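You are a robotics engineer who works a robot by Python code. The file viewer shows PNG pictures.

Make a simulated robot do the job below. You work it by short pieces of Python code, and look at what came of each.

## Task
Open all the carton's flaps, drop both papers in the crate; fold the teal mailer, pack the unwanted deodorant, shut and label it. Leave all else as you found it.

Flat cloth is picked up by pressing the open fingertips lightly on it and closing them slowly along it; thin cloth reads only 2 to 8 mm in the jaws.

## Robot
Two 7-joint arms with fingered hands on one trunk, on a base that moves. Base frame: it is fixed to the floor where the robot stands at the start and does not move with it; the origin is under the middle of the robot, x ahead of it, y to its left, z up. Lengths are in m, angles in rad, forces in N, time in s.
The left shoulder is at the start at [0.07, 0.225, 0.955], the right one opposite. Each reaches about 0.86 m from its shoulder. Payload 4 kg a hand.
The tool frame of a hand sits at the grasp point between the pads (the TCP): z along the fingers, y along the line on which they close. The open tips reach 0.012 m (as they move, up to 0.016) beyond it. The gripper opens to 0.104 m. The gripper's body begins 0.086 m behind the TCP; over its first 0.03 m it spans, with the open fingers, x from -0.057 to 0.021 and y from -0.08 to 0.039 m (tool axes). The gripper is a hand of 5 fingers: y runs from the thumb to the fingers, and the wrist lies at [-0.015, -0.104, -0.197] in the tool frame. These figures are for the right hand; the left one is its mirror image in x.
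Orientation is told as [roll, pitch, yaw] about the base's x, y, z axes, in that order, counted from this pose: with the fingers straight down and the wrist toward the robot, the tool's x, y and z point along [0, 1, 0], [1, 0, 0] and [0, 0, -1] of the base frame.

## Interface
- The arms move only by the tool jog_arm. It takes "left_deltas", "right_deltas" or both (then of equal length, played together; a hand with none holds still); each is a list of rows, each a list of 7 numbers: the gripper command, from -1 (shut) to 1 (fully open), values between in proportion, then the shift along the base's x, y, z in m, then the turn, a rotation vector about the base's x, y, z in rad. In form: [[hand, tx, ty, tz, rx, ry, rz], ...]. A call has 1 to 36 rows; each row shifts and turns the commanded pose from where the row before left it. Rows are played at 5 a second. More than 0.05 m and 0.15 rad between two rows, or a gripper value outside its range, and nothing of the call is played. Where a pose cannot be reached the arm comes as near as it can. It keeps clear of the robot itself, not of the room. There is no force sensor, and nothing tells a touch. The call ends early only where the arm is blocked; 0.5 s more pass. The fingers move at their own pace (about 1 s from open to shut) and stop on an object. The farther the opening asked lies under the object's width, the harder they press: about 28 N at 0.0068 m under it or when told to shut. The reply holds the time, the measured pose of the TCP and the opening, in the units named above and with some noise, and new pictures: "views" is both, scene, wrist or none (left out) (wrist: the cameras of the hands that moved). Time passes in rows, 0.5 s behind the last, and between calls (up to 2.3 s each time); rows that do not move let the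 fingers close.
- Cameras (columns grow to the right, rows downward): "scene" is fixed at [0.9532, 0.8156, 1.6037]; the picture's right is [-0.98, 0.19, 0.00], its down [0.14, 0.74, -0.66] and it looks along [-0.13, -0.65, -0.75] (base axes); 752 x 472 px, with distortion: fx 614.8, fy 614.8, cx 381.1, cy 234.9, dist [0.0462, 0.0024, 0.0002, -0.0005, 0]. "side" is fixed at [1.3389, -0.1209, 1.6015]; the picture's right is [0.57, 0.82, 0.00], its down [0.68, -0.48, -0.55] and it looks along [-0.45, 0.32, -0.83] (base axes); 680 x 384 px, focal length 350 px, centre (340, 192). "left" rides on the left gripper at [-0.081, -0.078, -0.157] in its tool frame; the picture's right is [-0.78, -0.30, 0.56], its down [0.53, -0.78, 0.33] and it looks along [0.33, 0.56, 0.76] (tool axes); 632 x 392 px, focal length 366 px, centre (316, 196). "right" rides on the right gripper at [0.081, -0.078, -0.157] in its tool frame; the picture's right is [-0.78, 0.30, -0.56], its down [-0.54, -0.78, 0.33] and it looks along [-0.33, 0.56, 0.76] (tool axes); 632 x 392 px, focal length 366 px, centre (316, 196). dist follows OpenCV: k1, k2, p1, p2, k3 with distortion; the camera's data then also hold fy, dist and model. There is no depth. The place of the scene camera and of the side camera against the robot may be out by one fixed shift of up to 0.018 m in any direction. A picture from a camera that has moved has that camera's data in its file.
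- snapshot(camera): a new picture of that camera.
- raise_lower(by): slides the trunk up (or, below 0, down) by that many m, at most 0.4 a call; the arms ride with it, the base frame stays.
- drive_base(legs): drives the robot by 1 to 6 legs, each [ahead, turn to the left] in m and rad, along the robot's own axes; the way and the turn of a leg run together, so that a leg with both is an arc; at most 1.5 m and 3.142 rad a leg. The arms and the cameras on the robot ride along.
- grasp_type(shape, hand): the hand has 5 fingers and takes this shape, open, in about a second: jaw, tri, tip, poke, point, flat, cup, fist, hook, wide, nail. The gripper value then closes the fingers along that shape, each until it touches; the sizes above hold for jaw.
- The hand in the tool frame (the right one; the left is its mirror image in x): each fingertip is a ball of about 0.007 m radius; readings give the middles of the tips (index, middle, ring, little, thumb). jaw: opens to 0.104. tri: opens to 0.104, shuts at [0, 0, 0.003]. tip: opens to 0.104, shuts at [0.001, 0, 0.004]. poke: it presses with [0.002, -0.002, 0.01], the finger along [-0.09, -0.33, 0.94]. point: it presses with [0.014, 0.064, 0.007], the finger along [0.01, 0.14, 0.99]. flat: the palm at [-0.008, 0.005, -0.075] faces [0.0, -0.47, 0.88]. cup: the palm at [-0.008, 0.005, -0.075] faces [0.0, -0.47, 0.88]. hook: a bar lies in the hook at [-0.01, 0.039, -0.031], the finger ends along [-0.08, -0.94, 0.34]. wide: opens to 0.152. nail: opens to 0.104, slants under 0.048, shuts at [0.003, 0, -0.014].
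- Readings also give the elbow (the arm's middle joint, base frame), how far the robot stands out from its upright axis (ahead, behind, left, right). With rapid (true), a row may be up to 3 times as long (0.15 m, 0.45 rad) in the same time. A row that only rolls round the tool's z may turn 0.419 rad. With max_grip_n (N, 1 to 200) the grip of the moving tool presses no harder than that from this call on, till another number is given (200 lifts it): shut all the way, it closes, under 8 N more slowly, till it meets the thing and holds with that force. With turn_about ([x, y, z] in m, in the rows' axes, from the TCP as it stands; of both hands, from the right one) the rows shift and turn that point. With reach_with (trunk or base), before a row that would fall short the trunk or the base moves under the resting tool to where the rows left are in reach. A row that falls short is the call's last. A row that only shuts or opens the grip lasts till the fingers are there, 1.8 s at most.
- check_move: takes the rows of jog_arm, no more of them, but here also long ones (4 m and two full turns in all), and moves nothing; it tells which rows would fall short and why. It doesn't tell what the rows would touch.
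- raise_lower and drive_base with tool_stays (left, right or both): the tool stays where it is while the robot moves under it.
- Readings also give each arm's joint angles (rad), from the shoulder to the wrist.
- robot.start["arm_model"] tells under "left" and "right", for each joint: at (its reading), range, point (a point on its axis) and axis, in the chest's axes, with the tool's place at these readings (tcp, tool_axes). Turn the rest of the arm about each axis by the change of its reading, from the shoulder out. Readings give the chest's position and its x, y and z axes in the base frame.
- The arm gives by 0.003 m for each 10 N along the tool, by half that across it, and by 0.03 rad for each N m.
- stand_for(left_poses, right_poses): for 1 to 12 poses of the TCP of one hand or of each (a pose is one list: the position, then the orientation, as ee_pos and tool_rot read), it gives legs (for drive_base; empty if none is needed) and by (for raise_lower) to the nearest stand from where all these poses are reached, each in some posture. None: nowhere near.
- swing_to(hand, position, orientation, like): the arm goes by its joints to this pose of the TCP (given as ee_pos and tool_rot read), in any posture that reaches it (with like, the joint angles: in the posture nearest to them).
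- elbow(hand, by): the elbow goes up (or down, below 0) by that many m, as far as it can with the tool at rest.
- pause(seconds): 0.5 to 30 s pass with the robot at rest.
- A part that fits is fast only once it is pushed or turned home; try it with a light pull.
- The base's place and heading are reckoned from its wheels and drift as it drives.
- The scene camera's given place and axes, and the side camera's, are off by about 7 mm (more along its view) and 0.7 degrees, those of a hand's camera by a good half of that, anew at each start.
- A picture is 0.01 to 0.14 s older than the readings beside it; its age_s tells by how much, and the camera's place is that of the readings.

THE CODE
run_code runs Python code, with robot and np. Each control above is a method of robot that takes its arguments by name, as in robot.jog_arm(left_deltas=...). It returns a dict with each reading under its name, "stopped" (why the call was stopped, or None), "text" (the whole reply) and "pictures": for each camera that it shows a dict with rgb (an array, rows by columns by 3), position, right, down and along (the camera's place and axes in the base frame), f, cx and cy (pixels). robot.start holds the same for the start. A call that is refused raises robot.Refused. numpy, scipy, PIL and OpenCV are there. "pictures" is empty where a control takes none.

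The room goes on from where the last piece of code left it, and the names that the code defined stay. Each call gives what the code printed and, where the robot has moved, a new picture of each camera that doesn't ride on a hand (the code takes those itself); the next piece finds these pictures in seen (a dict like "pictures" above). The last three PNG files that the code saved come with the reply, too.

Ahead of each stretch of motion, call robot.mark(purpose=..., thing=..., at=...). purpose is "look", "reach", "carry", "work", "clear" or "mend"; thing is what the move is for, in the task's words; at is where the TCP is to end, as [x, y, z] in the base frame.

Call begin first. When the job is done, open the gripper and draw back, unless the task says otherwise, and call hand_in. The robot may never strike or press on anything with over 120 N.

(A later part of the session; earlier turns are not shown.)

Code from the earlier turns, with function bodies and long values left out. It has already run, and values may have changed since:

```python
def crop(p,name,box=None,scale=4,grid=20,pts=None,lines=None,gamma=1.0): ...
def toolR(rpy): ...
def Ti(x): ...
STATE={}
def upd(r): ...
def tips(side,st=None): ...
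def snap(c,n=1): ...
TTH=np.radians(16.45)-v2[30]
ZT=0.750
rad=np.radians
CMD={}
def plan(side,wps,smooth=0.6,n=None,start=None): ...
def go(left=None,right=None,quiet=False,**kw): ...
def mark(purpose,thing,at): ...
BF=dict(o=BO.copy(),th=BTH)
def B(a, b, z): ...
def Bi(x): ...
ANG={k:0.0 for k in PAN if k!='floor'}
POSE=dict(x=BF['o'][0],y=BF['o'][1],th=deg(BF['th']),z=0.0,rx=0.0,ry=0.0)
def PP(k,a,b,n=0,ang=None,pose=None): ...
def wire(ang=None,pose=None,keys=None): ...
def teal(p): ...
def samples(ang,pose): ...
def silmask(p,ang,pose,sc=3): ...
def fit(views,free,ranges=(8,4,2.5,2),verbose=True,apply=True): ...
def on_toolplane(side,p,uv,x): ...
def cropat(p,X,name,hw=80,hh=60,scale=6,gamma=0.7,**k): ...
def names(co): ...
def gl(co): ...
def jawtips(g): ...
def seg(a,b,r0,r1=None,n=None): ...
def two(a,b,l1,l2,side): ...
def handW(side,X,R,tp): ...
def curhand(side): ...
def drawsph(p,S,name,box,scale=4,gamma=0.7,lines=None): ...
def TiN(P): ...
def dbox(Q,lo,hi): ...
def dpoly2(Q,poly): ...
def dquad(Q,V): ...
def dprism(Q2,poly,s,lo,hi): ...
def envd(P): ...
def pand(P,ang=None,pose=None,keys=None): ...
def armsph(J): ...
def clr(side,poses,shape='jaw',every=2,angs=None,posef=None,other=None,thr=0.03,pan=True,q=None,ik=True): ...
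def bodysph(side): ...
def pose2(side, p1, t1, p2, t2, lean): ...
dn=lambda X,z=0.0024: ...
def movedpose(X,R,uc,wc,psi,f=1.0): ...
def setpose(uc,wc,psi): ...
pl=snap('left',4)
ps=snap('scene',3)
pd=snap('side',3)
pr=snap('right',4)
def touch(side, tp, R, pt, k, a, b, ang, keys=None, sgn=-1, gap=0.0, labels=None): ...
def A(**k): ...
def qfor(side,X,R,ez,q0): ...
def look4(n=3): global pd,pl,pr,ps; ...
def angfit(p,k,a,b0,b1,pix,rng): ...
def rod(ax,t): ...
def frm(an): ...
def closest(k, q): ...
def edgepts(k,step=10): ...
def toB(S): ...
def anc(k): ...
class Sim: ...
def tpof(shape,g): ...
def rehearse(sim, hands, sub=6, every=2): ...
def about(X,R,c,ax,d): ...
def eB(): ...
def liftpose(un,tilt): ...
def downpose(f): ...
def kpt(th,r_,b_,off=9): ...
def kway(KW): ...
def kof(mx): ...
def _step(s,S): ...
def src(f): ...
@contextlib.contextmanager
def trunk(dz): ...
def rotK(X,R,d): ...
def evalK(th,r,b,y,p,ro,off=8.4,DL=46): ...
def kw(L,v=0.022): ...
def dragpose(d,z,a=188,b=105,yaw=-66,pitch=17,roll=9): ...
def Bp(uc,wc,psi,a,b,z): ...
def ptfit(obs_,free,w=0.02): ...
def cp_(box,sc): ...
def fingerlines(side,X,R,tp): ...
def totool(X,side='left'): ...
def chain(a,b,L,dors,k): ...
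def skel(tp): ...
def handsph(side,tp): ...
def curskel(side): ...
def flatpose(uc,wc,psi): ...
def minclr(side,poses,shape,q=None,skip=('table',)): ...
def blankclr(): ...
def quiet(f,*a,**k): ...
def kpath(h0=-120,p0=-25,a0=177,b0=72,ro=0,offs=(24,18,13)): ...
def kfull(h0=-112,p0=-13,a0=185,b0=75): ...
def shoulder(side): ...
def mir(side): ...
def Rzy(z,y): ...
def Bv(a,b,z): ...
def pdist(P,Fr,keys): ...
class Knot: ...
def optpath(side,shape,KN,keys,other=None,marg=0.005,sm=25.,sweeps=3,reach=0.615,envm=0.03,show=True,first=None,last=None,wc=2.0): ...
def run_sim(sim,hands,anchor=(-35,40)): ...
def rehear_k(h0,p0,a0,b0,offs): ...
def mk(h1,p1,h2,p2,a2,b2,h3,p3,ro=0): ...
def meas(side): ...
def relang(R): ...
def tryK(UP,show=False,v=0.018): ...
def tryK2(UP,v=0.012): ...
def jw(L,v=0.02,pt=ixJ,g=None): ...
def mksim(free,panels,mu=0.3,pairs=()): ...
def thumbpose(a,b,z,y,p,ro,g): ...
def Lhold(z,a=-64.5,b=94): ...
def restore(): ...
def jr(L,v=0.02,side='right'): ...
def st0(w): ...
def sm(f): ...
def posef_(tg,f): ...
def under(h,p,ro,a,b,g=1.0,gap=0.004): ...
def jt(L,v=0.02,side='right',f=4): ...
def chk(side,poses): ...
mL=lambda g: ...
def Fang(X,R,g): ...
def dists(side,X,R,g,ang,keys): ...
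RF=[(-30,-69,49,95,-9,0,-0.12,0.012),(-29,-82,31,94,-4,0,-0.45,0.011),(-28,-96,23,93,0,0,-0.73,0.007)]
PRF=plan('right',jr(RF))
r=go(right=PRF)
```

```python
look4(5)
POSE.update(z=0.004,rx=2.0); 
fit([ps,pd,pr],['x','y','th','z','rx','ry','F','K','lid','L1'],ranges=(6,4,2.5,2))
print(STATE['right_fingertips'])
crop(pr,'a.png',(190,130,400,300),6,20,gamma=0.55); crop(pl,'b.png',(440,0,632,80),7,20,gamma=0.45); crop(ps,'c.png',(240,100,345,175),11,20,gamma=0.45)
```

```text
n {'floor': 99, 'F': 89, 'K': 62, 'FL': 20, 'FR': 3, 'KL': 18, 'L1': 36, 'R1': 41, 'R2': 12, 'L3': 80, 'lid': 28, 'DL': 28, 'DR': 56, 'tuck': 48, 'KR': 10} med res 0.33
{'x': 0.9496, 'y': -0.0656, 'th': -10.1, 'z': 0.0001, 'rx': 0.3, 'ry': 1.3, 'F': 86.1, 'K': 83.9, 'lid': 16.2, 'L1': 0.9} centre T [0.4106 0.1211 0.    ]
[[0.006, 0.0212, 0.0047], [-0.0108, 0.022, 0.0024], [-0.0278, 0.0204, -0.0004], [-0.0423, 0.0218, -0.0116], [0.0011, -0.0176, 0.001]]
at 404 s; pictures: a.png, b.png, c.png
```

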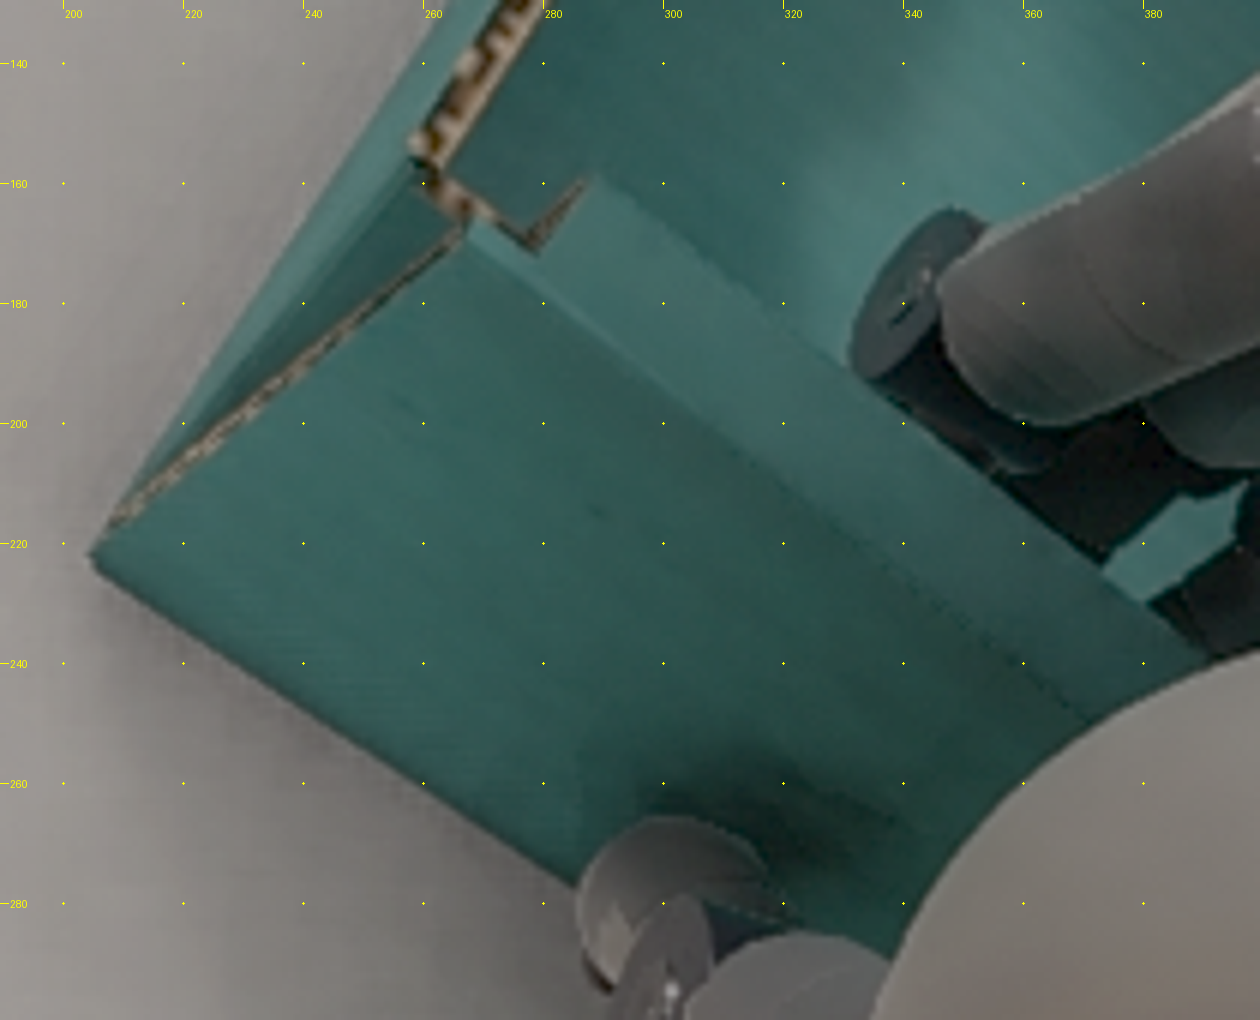

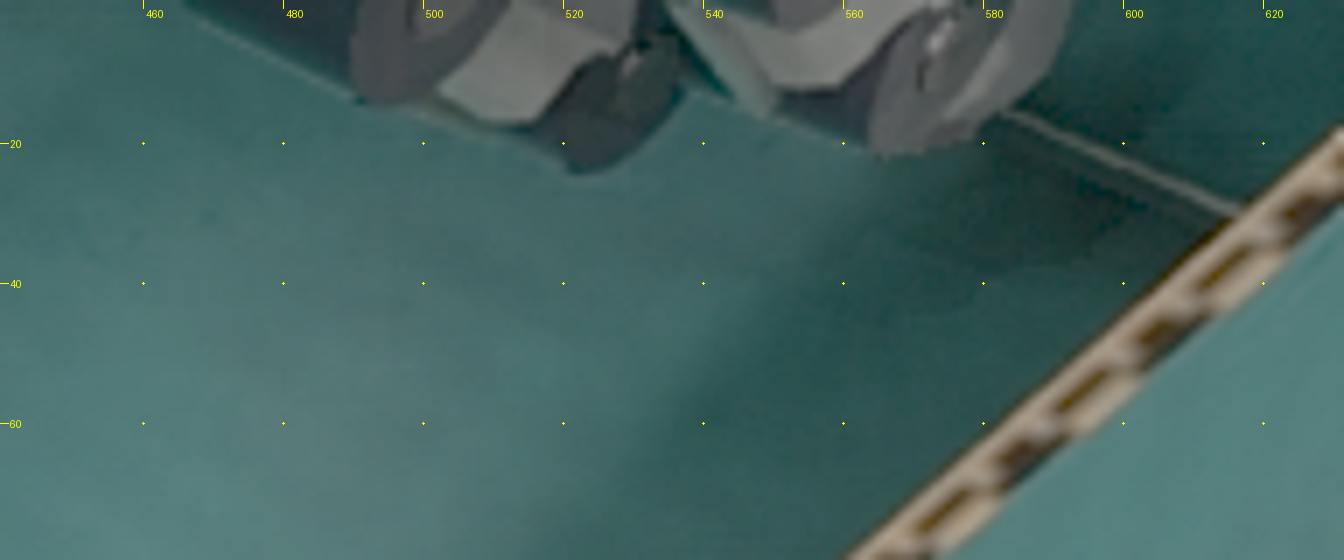

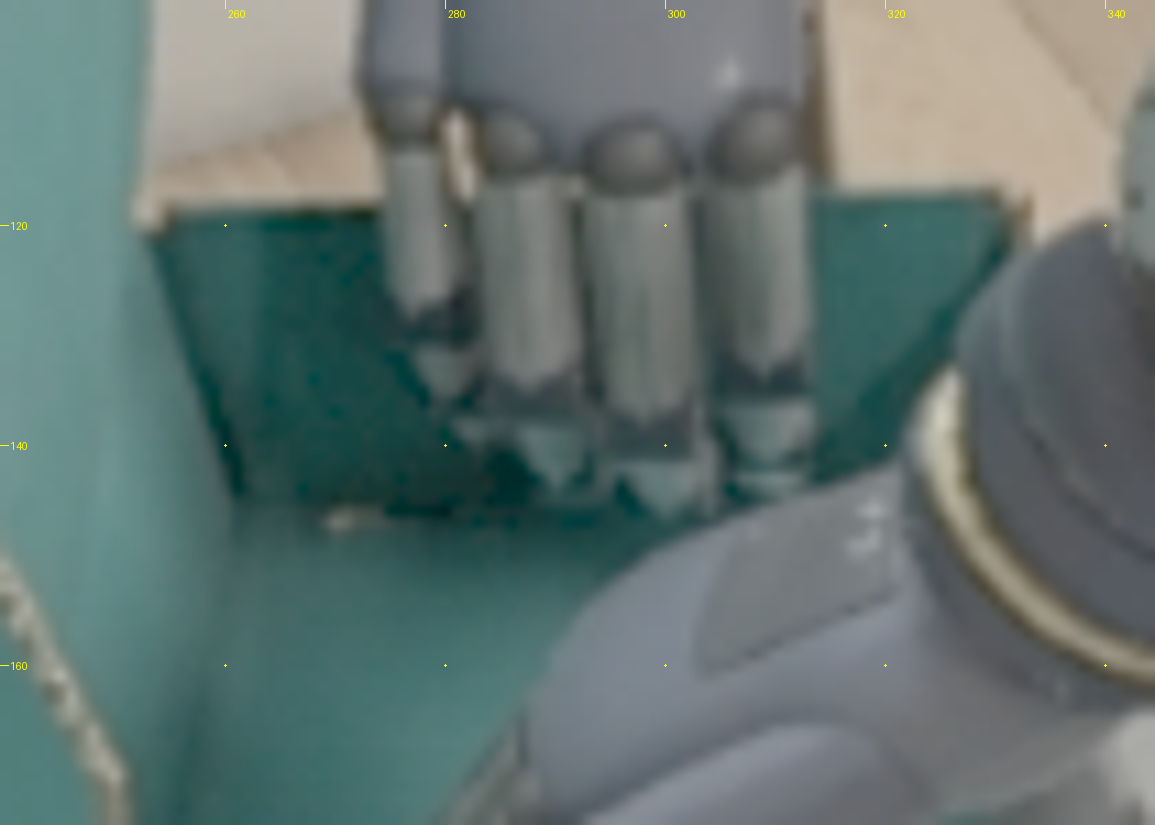

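```python
c1=cp_((190,130),6); c2=cp_((440,0),7); c3=cp_((240,100),11); c4=cp_((215,90),5.5)
POSE.update(z=0,rx=0,ry=0)
ptfit([(pr,'R1',-75,-116,c1(100,548)),(pr,'R1',-75,-185,c1(463,226)),(pr,'R2',-71,-185,c1(532,243)),(pr,'R3',-71,-191,c1(586,182)),(pr,'F',-142,-113,c1(428,150)),
       (ps,'R3',71,-191,c3(165,207)),(ps,'R3',-71,-191,c3(1000,194)),(ps,'R3',68,-257,c3(240,497)),
       (ps,'L3',68,257,c4(148,1098)),(ps,'L3',-68,257,c4(600,1083)),(ps,'floor',-39,110,c4(525,725)),(ps,'K',142,113,c4(128,598)),(pr,'floor',-39,110,cp_((0,0),2)(740,88)),(pr,'K',74,113,cp_((0,0),2)(902,250))],['x','y','th','z','rx','ry','R1','R2','R3','F','K','L1'])
BF['o']=np.array([POSE['x'],POSE['y'],ZT]); BF['th']=rad(POSE['th'])
for k,a,b in [('R1',0,-116),('R1',0,-185),('R2',0,-191),('R3',0,-257),('R3',0,-260),('floor',0,116)]: print(k,a,b,np.round(Bi(PP(k,a,b,0,ANG,POSE)),1))
print([np.round(Bi(t)) for t in tips('right')])
crop(pr,'a.png',(190,130,400,300),6,20,gamma=0.55,lines=wire()); crop(pl,'b.png',(440,0,632,80),7,20,gamma=0.45,lines=wire()); crop(ps,'c.png',(215,90,365,300),5.5,20,gamma=0.5,lines=wire())
```

```text
res [2.  0.7 2.6 1.2 0.  2.7 0.6 0.1 0.  0.  0.8 0.4 2.2 0.8 0.7 0.1 2.3 0.  1.2 0.4 0.1 3.6 0.1 3.5 0.8 0.5 0.8 2.1]
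{'x': 0.9492, 'y': -0.0664, 'th': -9.8032, 'z': 0.005, 'rx': -0.3199, 'ry': 0.4, 'R1': 90.209, 'R2': 74.1216, 'R3': 102.7838, 'F': 85.4094, 'K': 86.9509, 'L1': 4.5157}
R1 0 -116 [   0.  -116.     6.9]
R1 0 -185 [   0.5 -115.4   75.9]
R2 0 -191 [   0.5 -109.6   77.5]
R3 0 -257 [   0.  -106.6   11.5]
R3 0 -260 [   0.  -106.5    8.5]
floor 0 116 [ -0.  116.    5.6]
[array([-29., -96.,  21.]), array([-12., -94.,  23.]), array([  5., -95.,  26.]), array([ 19., -93.,  37.]), array([ -22., -134.,   24.])]
at 404 s; pictures: a.png, b.png, c.png
```

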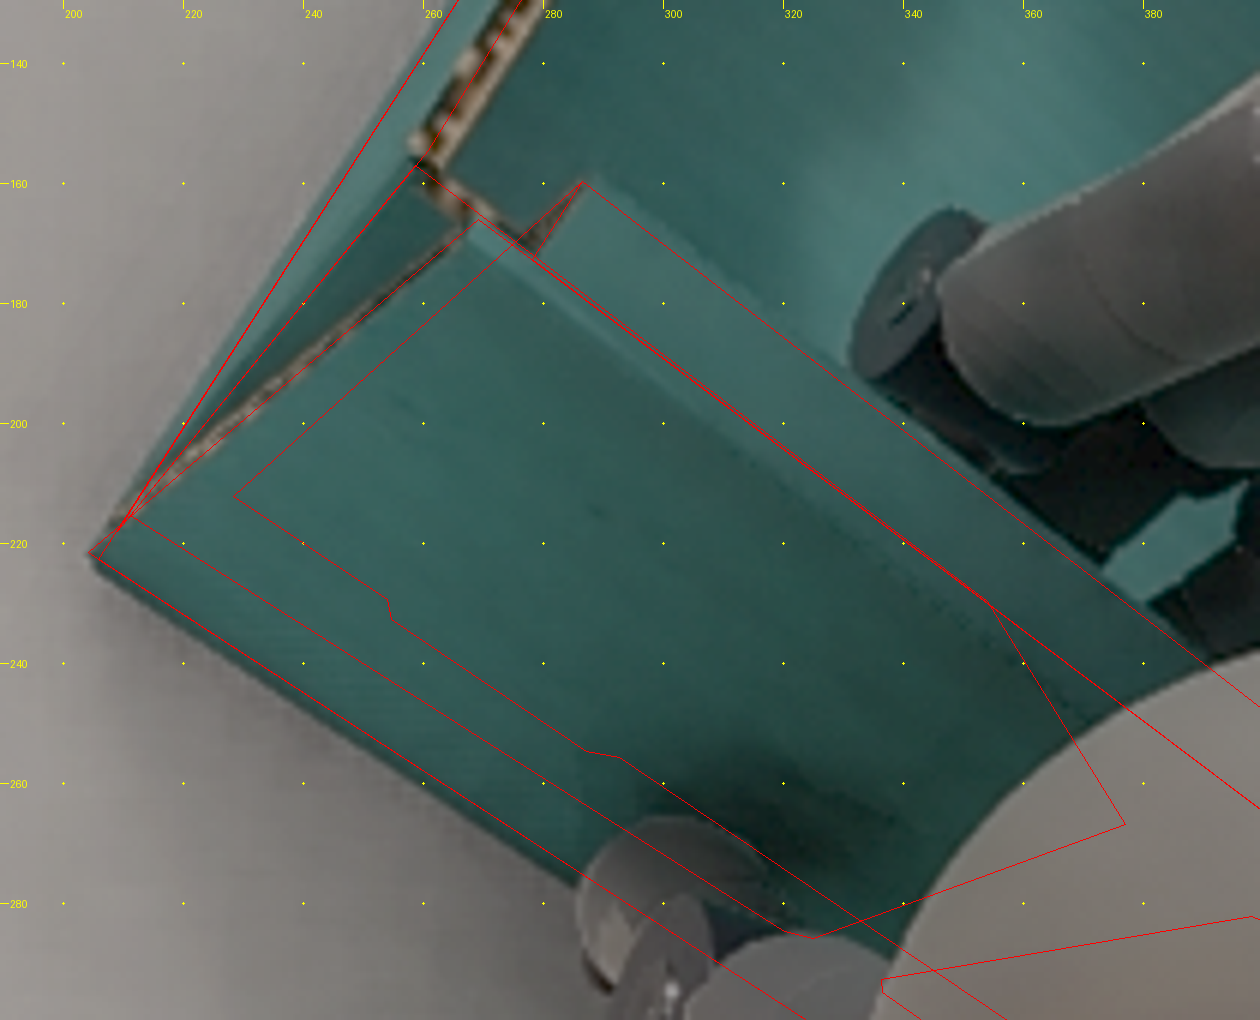

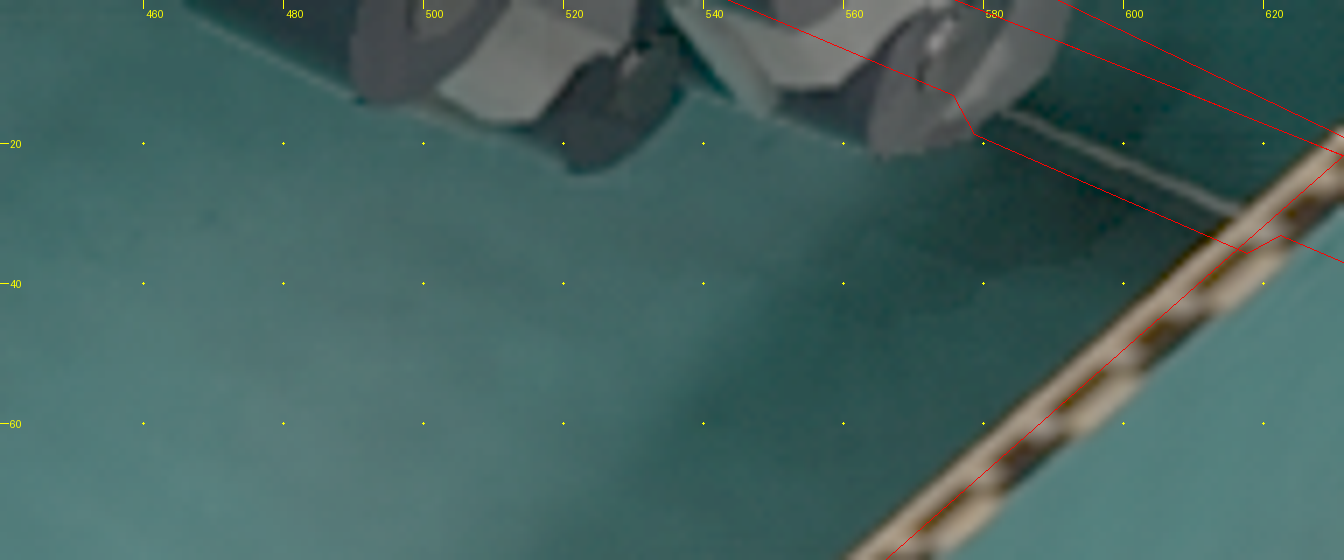

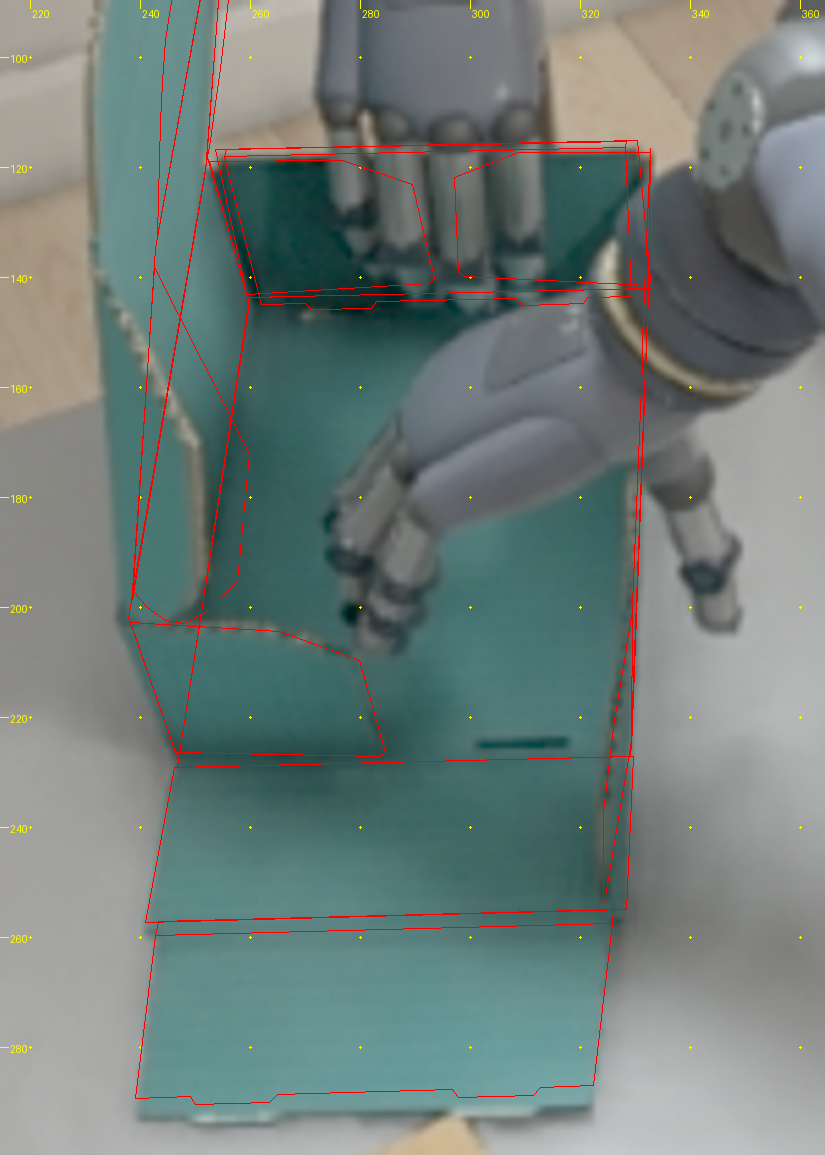

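```python
r=upd(robot.pause(seconds=0.5)); print(STATE['right_fingertips'],STATE['right_finger_gap'])
look4(5)
POSE.update(z=0,rx=0,ry=0); ANG.update(L1=0.5,K=84,lid=11)
fit([ps,pd],['x','y','th','F','K','lid'],ranges=(6,4,2.5,2))
crop(pr,'a.png',(190,130,400,300),6,20,gamma=0.55,lines=wire(keys=['R1','R2','F'])); crop(pl,'b.png',(440,0,632,80),7,20,gamma=0.45,lines=wire(keys=['floor'])+[np.array([B(a,b,2.4) for a,b in [(-51,-107),(-27,-107),(-27,-113),(-51,-113),(-51,-107)]])]); crop(ps,'c.png',(240,100,345,175),11,20,gamma=0.45)
print([np.round(Bi(t)) for t in tips('right')],relang(toolR(STATE['right_tool_rot'])))
```

```text
[[0.0066, 0.0128, 0.0024], [-0.0107, 0.0125, 0.003], [-0.0281, 0.0117, 0.001], [-0.043, 0.0136, -0.0119], [0.0009, -0.0073, 0.0003]] 0.0138
n {'floor': 53, 'F': 46, 'K': 62, 'FL': 11, 'FR': 1, 'KL': 10, 'L1': 34, 'R1': 29, 'R2': 22, 'L3': 76, 'R3': 9, 'lid': 31, 'DL': 22, 'DR': 50, 'tuck': 46, 'KR': 9} med res 0.37
{'x': 0.9502, 'y': -0.0671, 'th': -9.9, 'F': 91.6, 'K': 84.8, 'lid': 13.7} centre T [0.4108 0.1194 0.    ]
[array([ -31., -103.,   23.]), array([ -14., -103.,   23.]), array([   4., -103.,   24.]), array([  18., -100.,   37.]), array([ -24., -123.,   25.])] [93.  -0.2  0.3]
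at 404 s; pictures: scene, side, a.png, b.png, c.png
```

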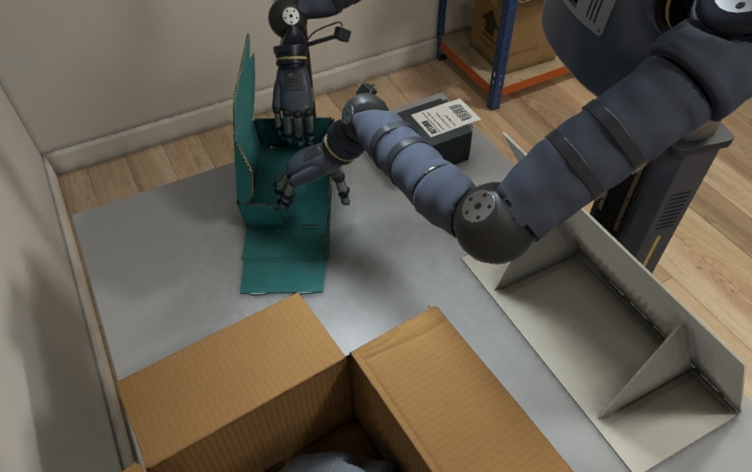

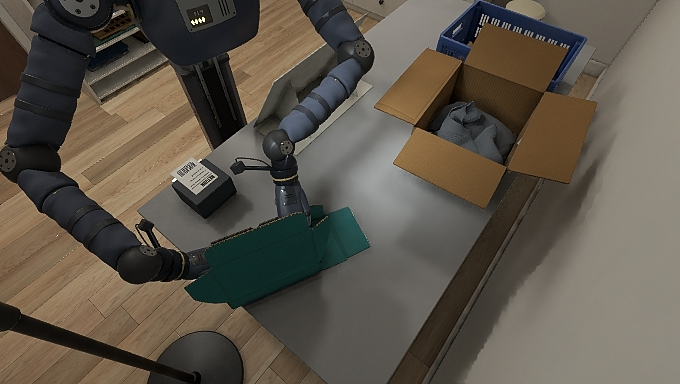

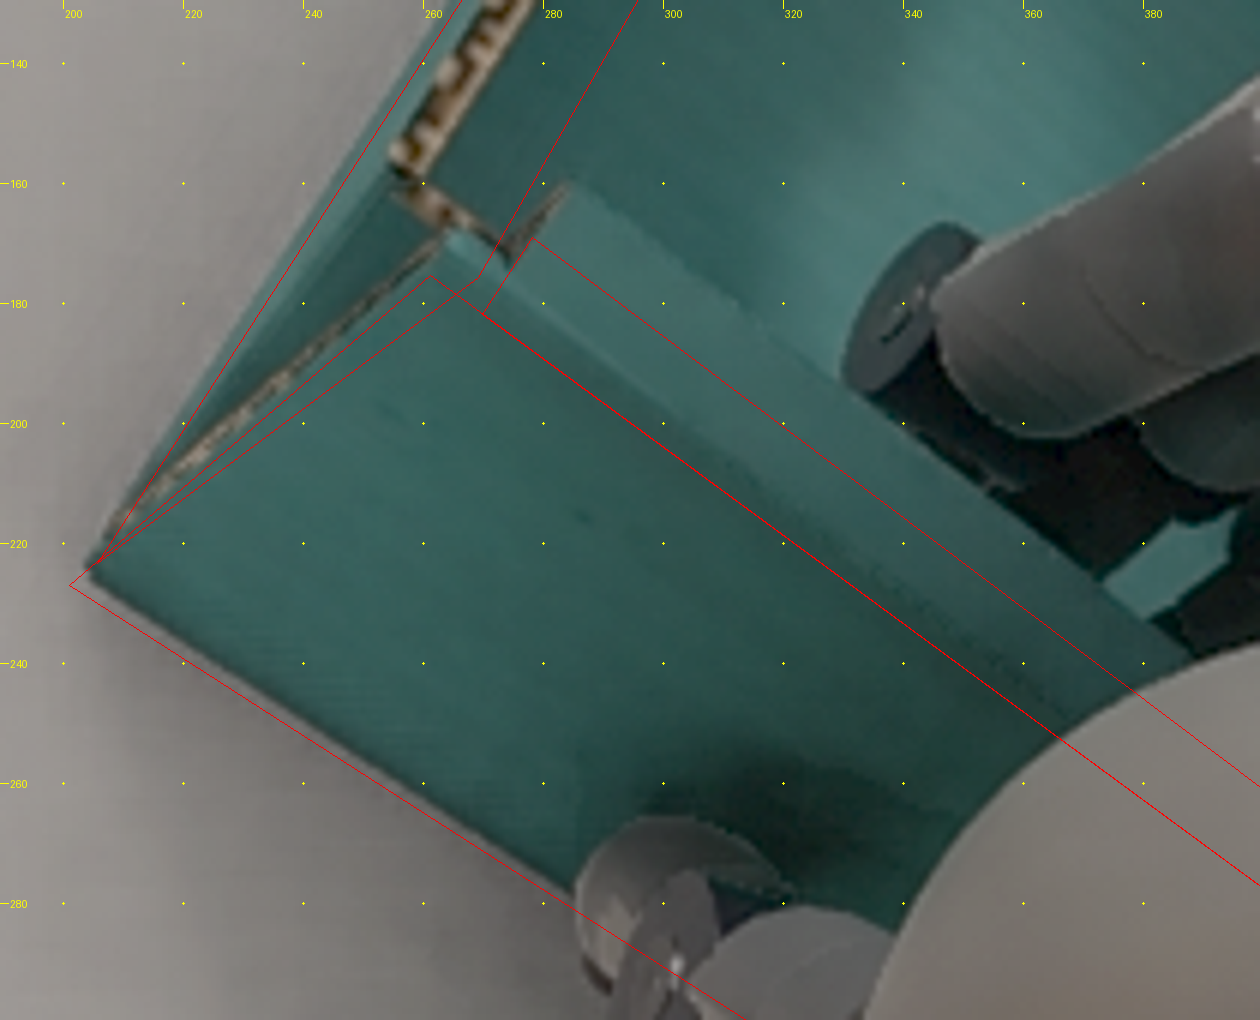

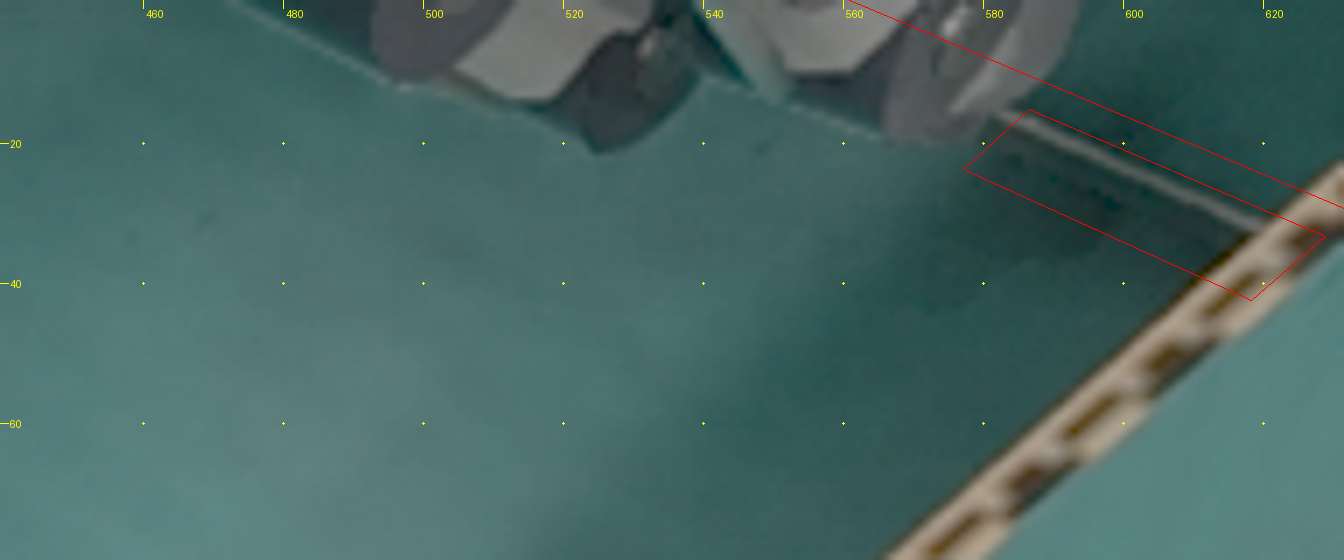

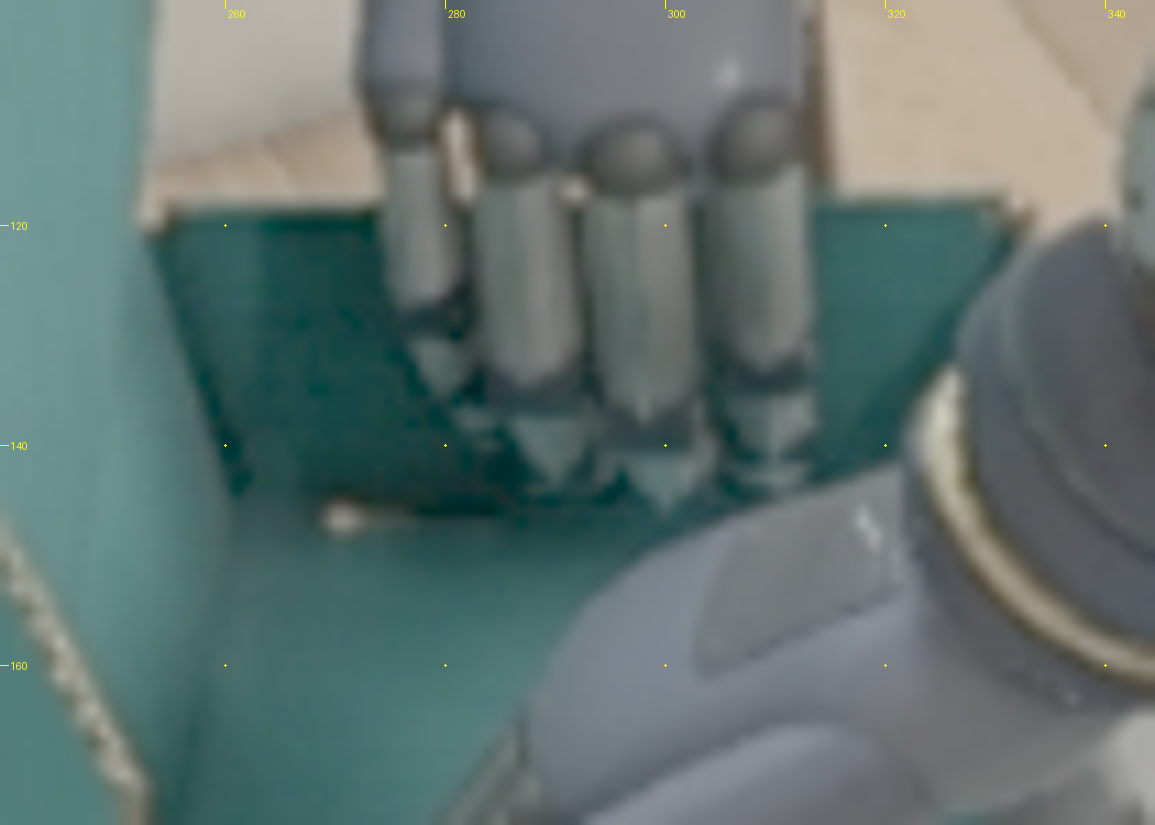

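```python
ANG.update(F=85.5,R1=90,R2=80,R3=100)
X,R,g=CMD['right']
PP_=[(X+[0,0,-z*1e-3],R,g_) for z,g_ in [(0,-0.85),(1,-1),(3,-1),(5,-1),(7,-1),(7,-1)]]
mark('work','teal mailer',PP_[-1][0])
r=go(right=PP_)
print(r['text'])
look4(5)
crop(pr,'a.png',(190,130,400,300),6,20,gamma=0.55); crop(pl,'b.png',(440,0,632,80),7,20,gamma=0.45); crop(ps,'c.png',(240,100,345,175),11,20,gamma=0.45)
print([np.round(Bi(t)) for t in tips('right')],relang(toolR(STATE['right_tool_rot'])))
```

```text
right at T [0.3378 0.026  0.7738] err mm [-2.6 -0.1  3.9] rot err [ 0.007  0.    -0.007] gap 0.0087 elbow [ 0.012 -0.081  1.05 ] q [0.499, 0.859, -0.754, 1.354, 1.637, -1.11, -1.33]
t 405.7 chest z 1.2421
time_s: 405.7
left_ee_pos: [0.9083, 0.0229, 0.7981]
left_tool_rot: [-0.002, 0.041, -0.365]
left_finger_gap: 0.0861
left_shape: jaw
left_fingertips: [[-0.0058, 0.0489, 0.0033], [0.0107, 0.0496, 0.0042], [0.0271, 0.0496, 0.0009], [0.0434, 0.0487, -0.0149], [0.0003, -0.051, 0.0026]]
left_joint angles: [0.958, 0.161, -1.564, 1.475, 0.44, -1.098, 1.093]
left_elbow: [0.725, 0.3592, 1.0524]
right_ee_pos: [0.9071, -0.1776, 0.7738]
right_tool_rot: [0.001, -0.007, 1.453]
right_finger_gap: 0.0087
right_shape: jaw
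right_fingertips: [[0.0011, 0.0116, 0.0031], [-0.0111, 0.01, 0.0034], [-0.0278, 0.0102, 0.0003], [-0.0421, 0.0077, -0.0118], [-0.0003, -0.0076, 0.0006]]
right_joint angles: [0.499, 0.859, -0.754, 1.354, 1.637, -1.11, -1.33]
right_elbow: [0.6261, -0.3736, 1.0502]
right joints allow a turn about the tool's z of: [3.84, -2.094]
trunk travel left (down, up): [-0.736, 0.204]
robot x, y, heading: [0.4075, 0.0799, 0.068]
stands out: [0.578, 0.27, 0.317, 0.542]
chest position: [0.4026, 0.0798, 1.2421]
chest axes: [[0.9978, 0.0667, 0.0014], [-0.0667, 0.9978, -0.0004], [-0.0014, 0.0003, 1.0]]
[array([ -25., -105.,   21.]), array([ -13., -106.,   20.]), array([   4., -105.,   24.]), array([  18., -106.,   36.]), array([ -23., -124.,   23.])] [93.1 -0.4  0.1]
at 406 s; pictures: scene, side, a.png, b.png, c.png
```

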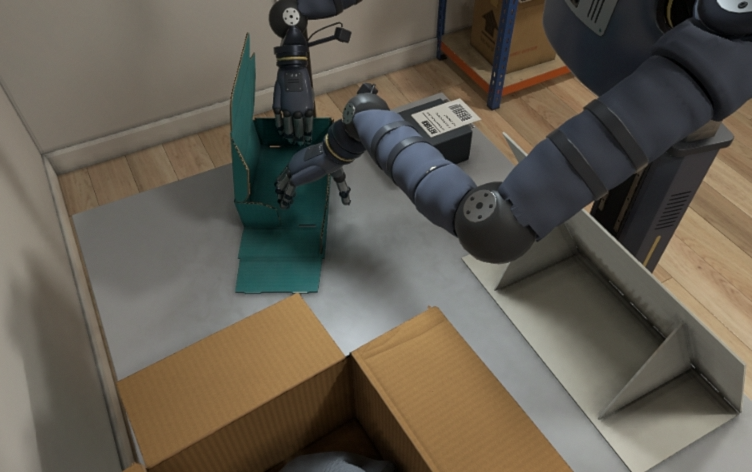

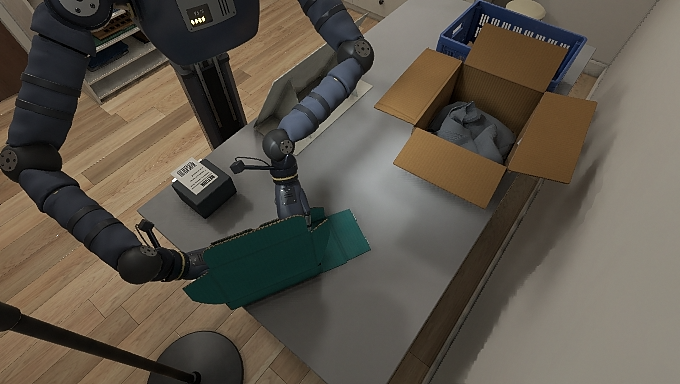

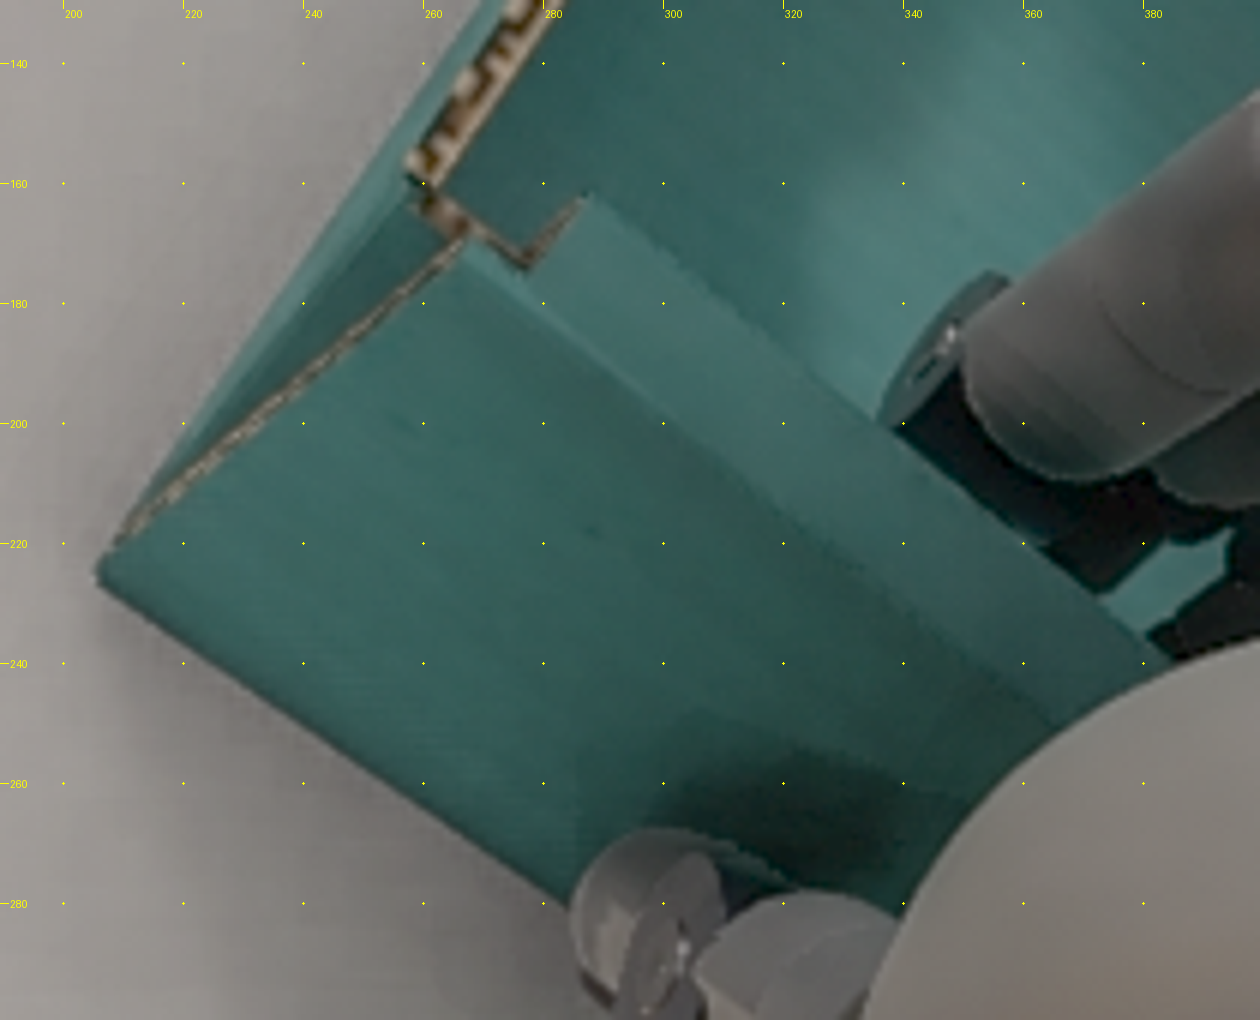

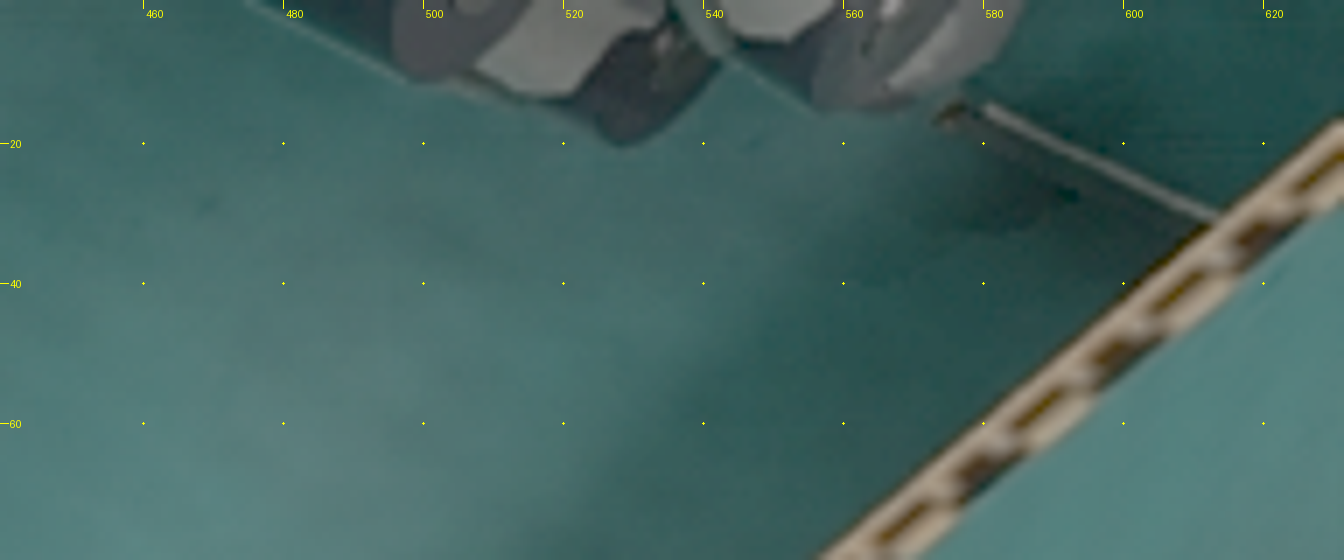

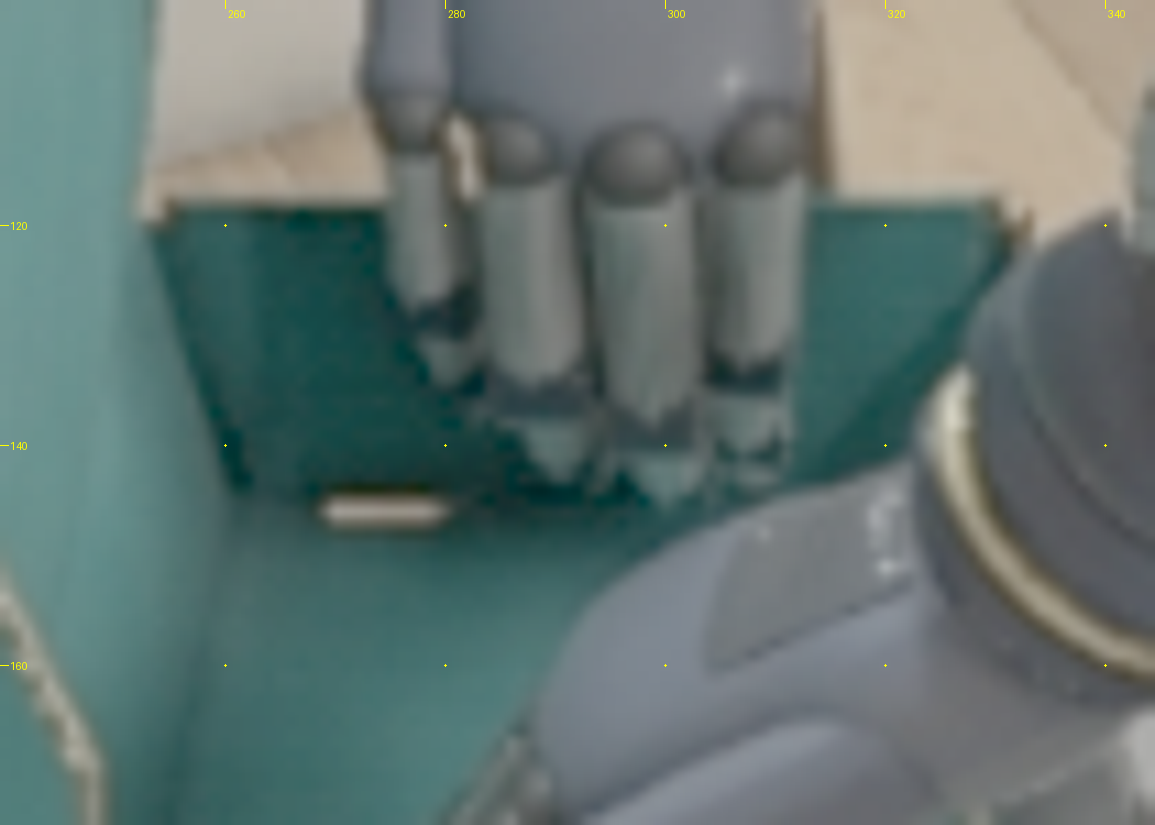

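```python
X,R,g=CMD['right']
PP_=[(X+[0,0,z*1e-3],R,g_) for z,g_ in [(2.5,-1),(5,-0.85),(5,-0.7),(5,-0.55),(5,-0.55),(5,-0.55)]]
mark('work','teal mailer',PP_[-1][0])
r=go(right=PP_)
look4(5); print(STATE['right_fingertips'])
crop(pr,'a.png',(190,130,400,300),6,20,gamma=0.55); crop(pl,'b.png',(440,0,632,80),7,20,gamma=0.45); crop(ps,'c.png',(240,100,345,175),11,20,gamma=0.45)
```

```text
right at T [0.3382 0.0259 0.7735] err mm [-2.2 -0.1 -1.4] rot err [ 0.004  0.004 -0.009] gap 0.0209 elbow [ 0.011 -0.079  1.053] q [0.497, 0.86, -0.754, 1.363, 1.632, -1.108, -1.319]
t 408.5 chest z 1.2415
[[0.0054, 0.019, 0.0042], [-0.0111, 0.0171, 0.0041], [-0.027, 0.0142, 0.0003], [-0.0432, 0.015, -0.012], [0.0003, -0.0167, 0.0032]]
at 409 s; pictures: scene, side, a.png, b.png, c.png
```

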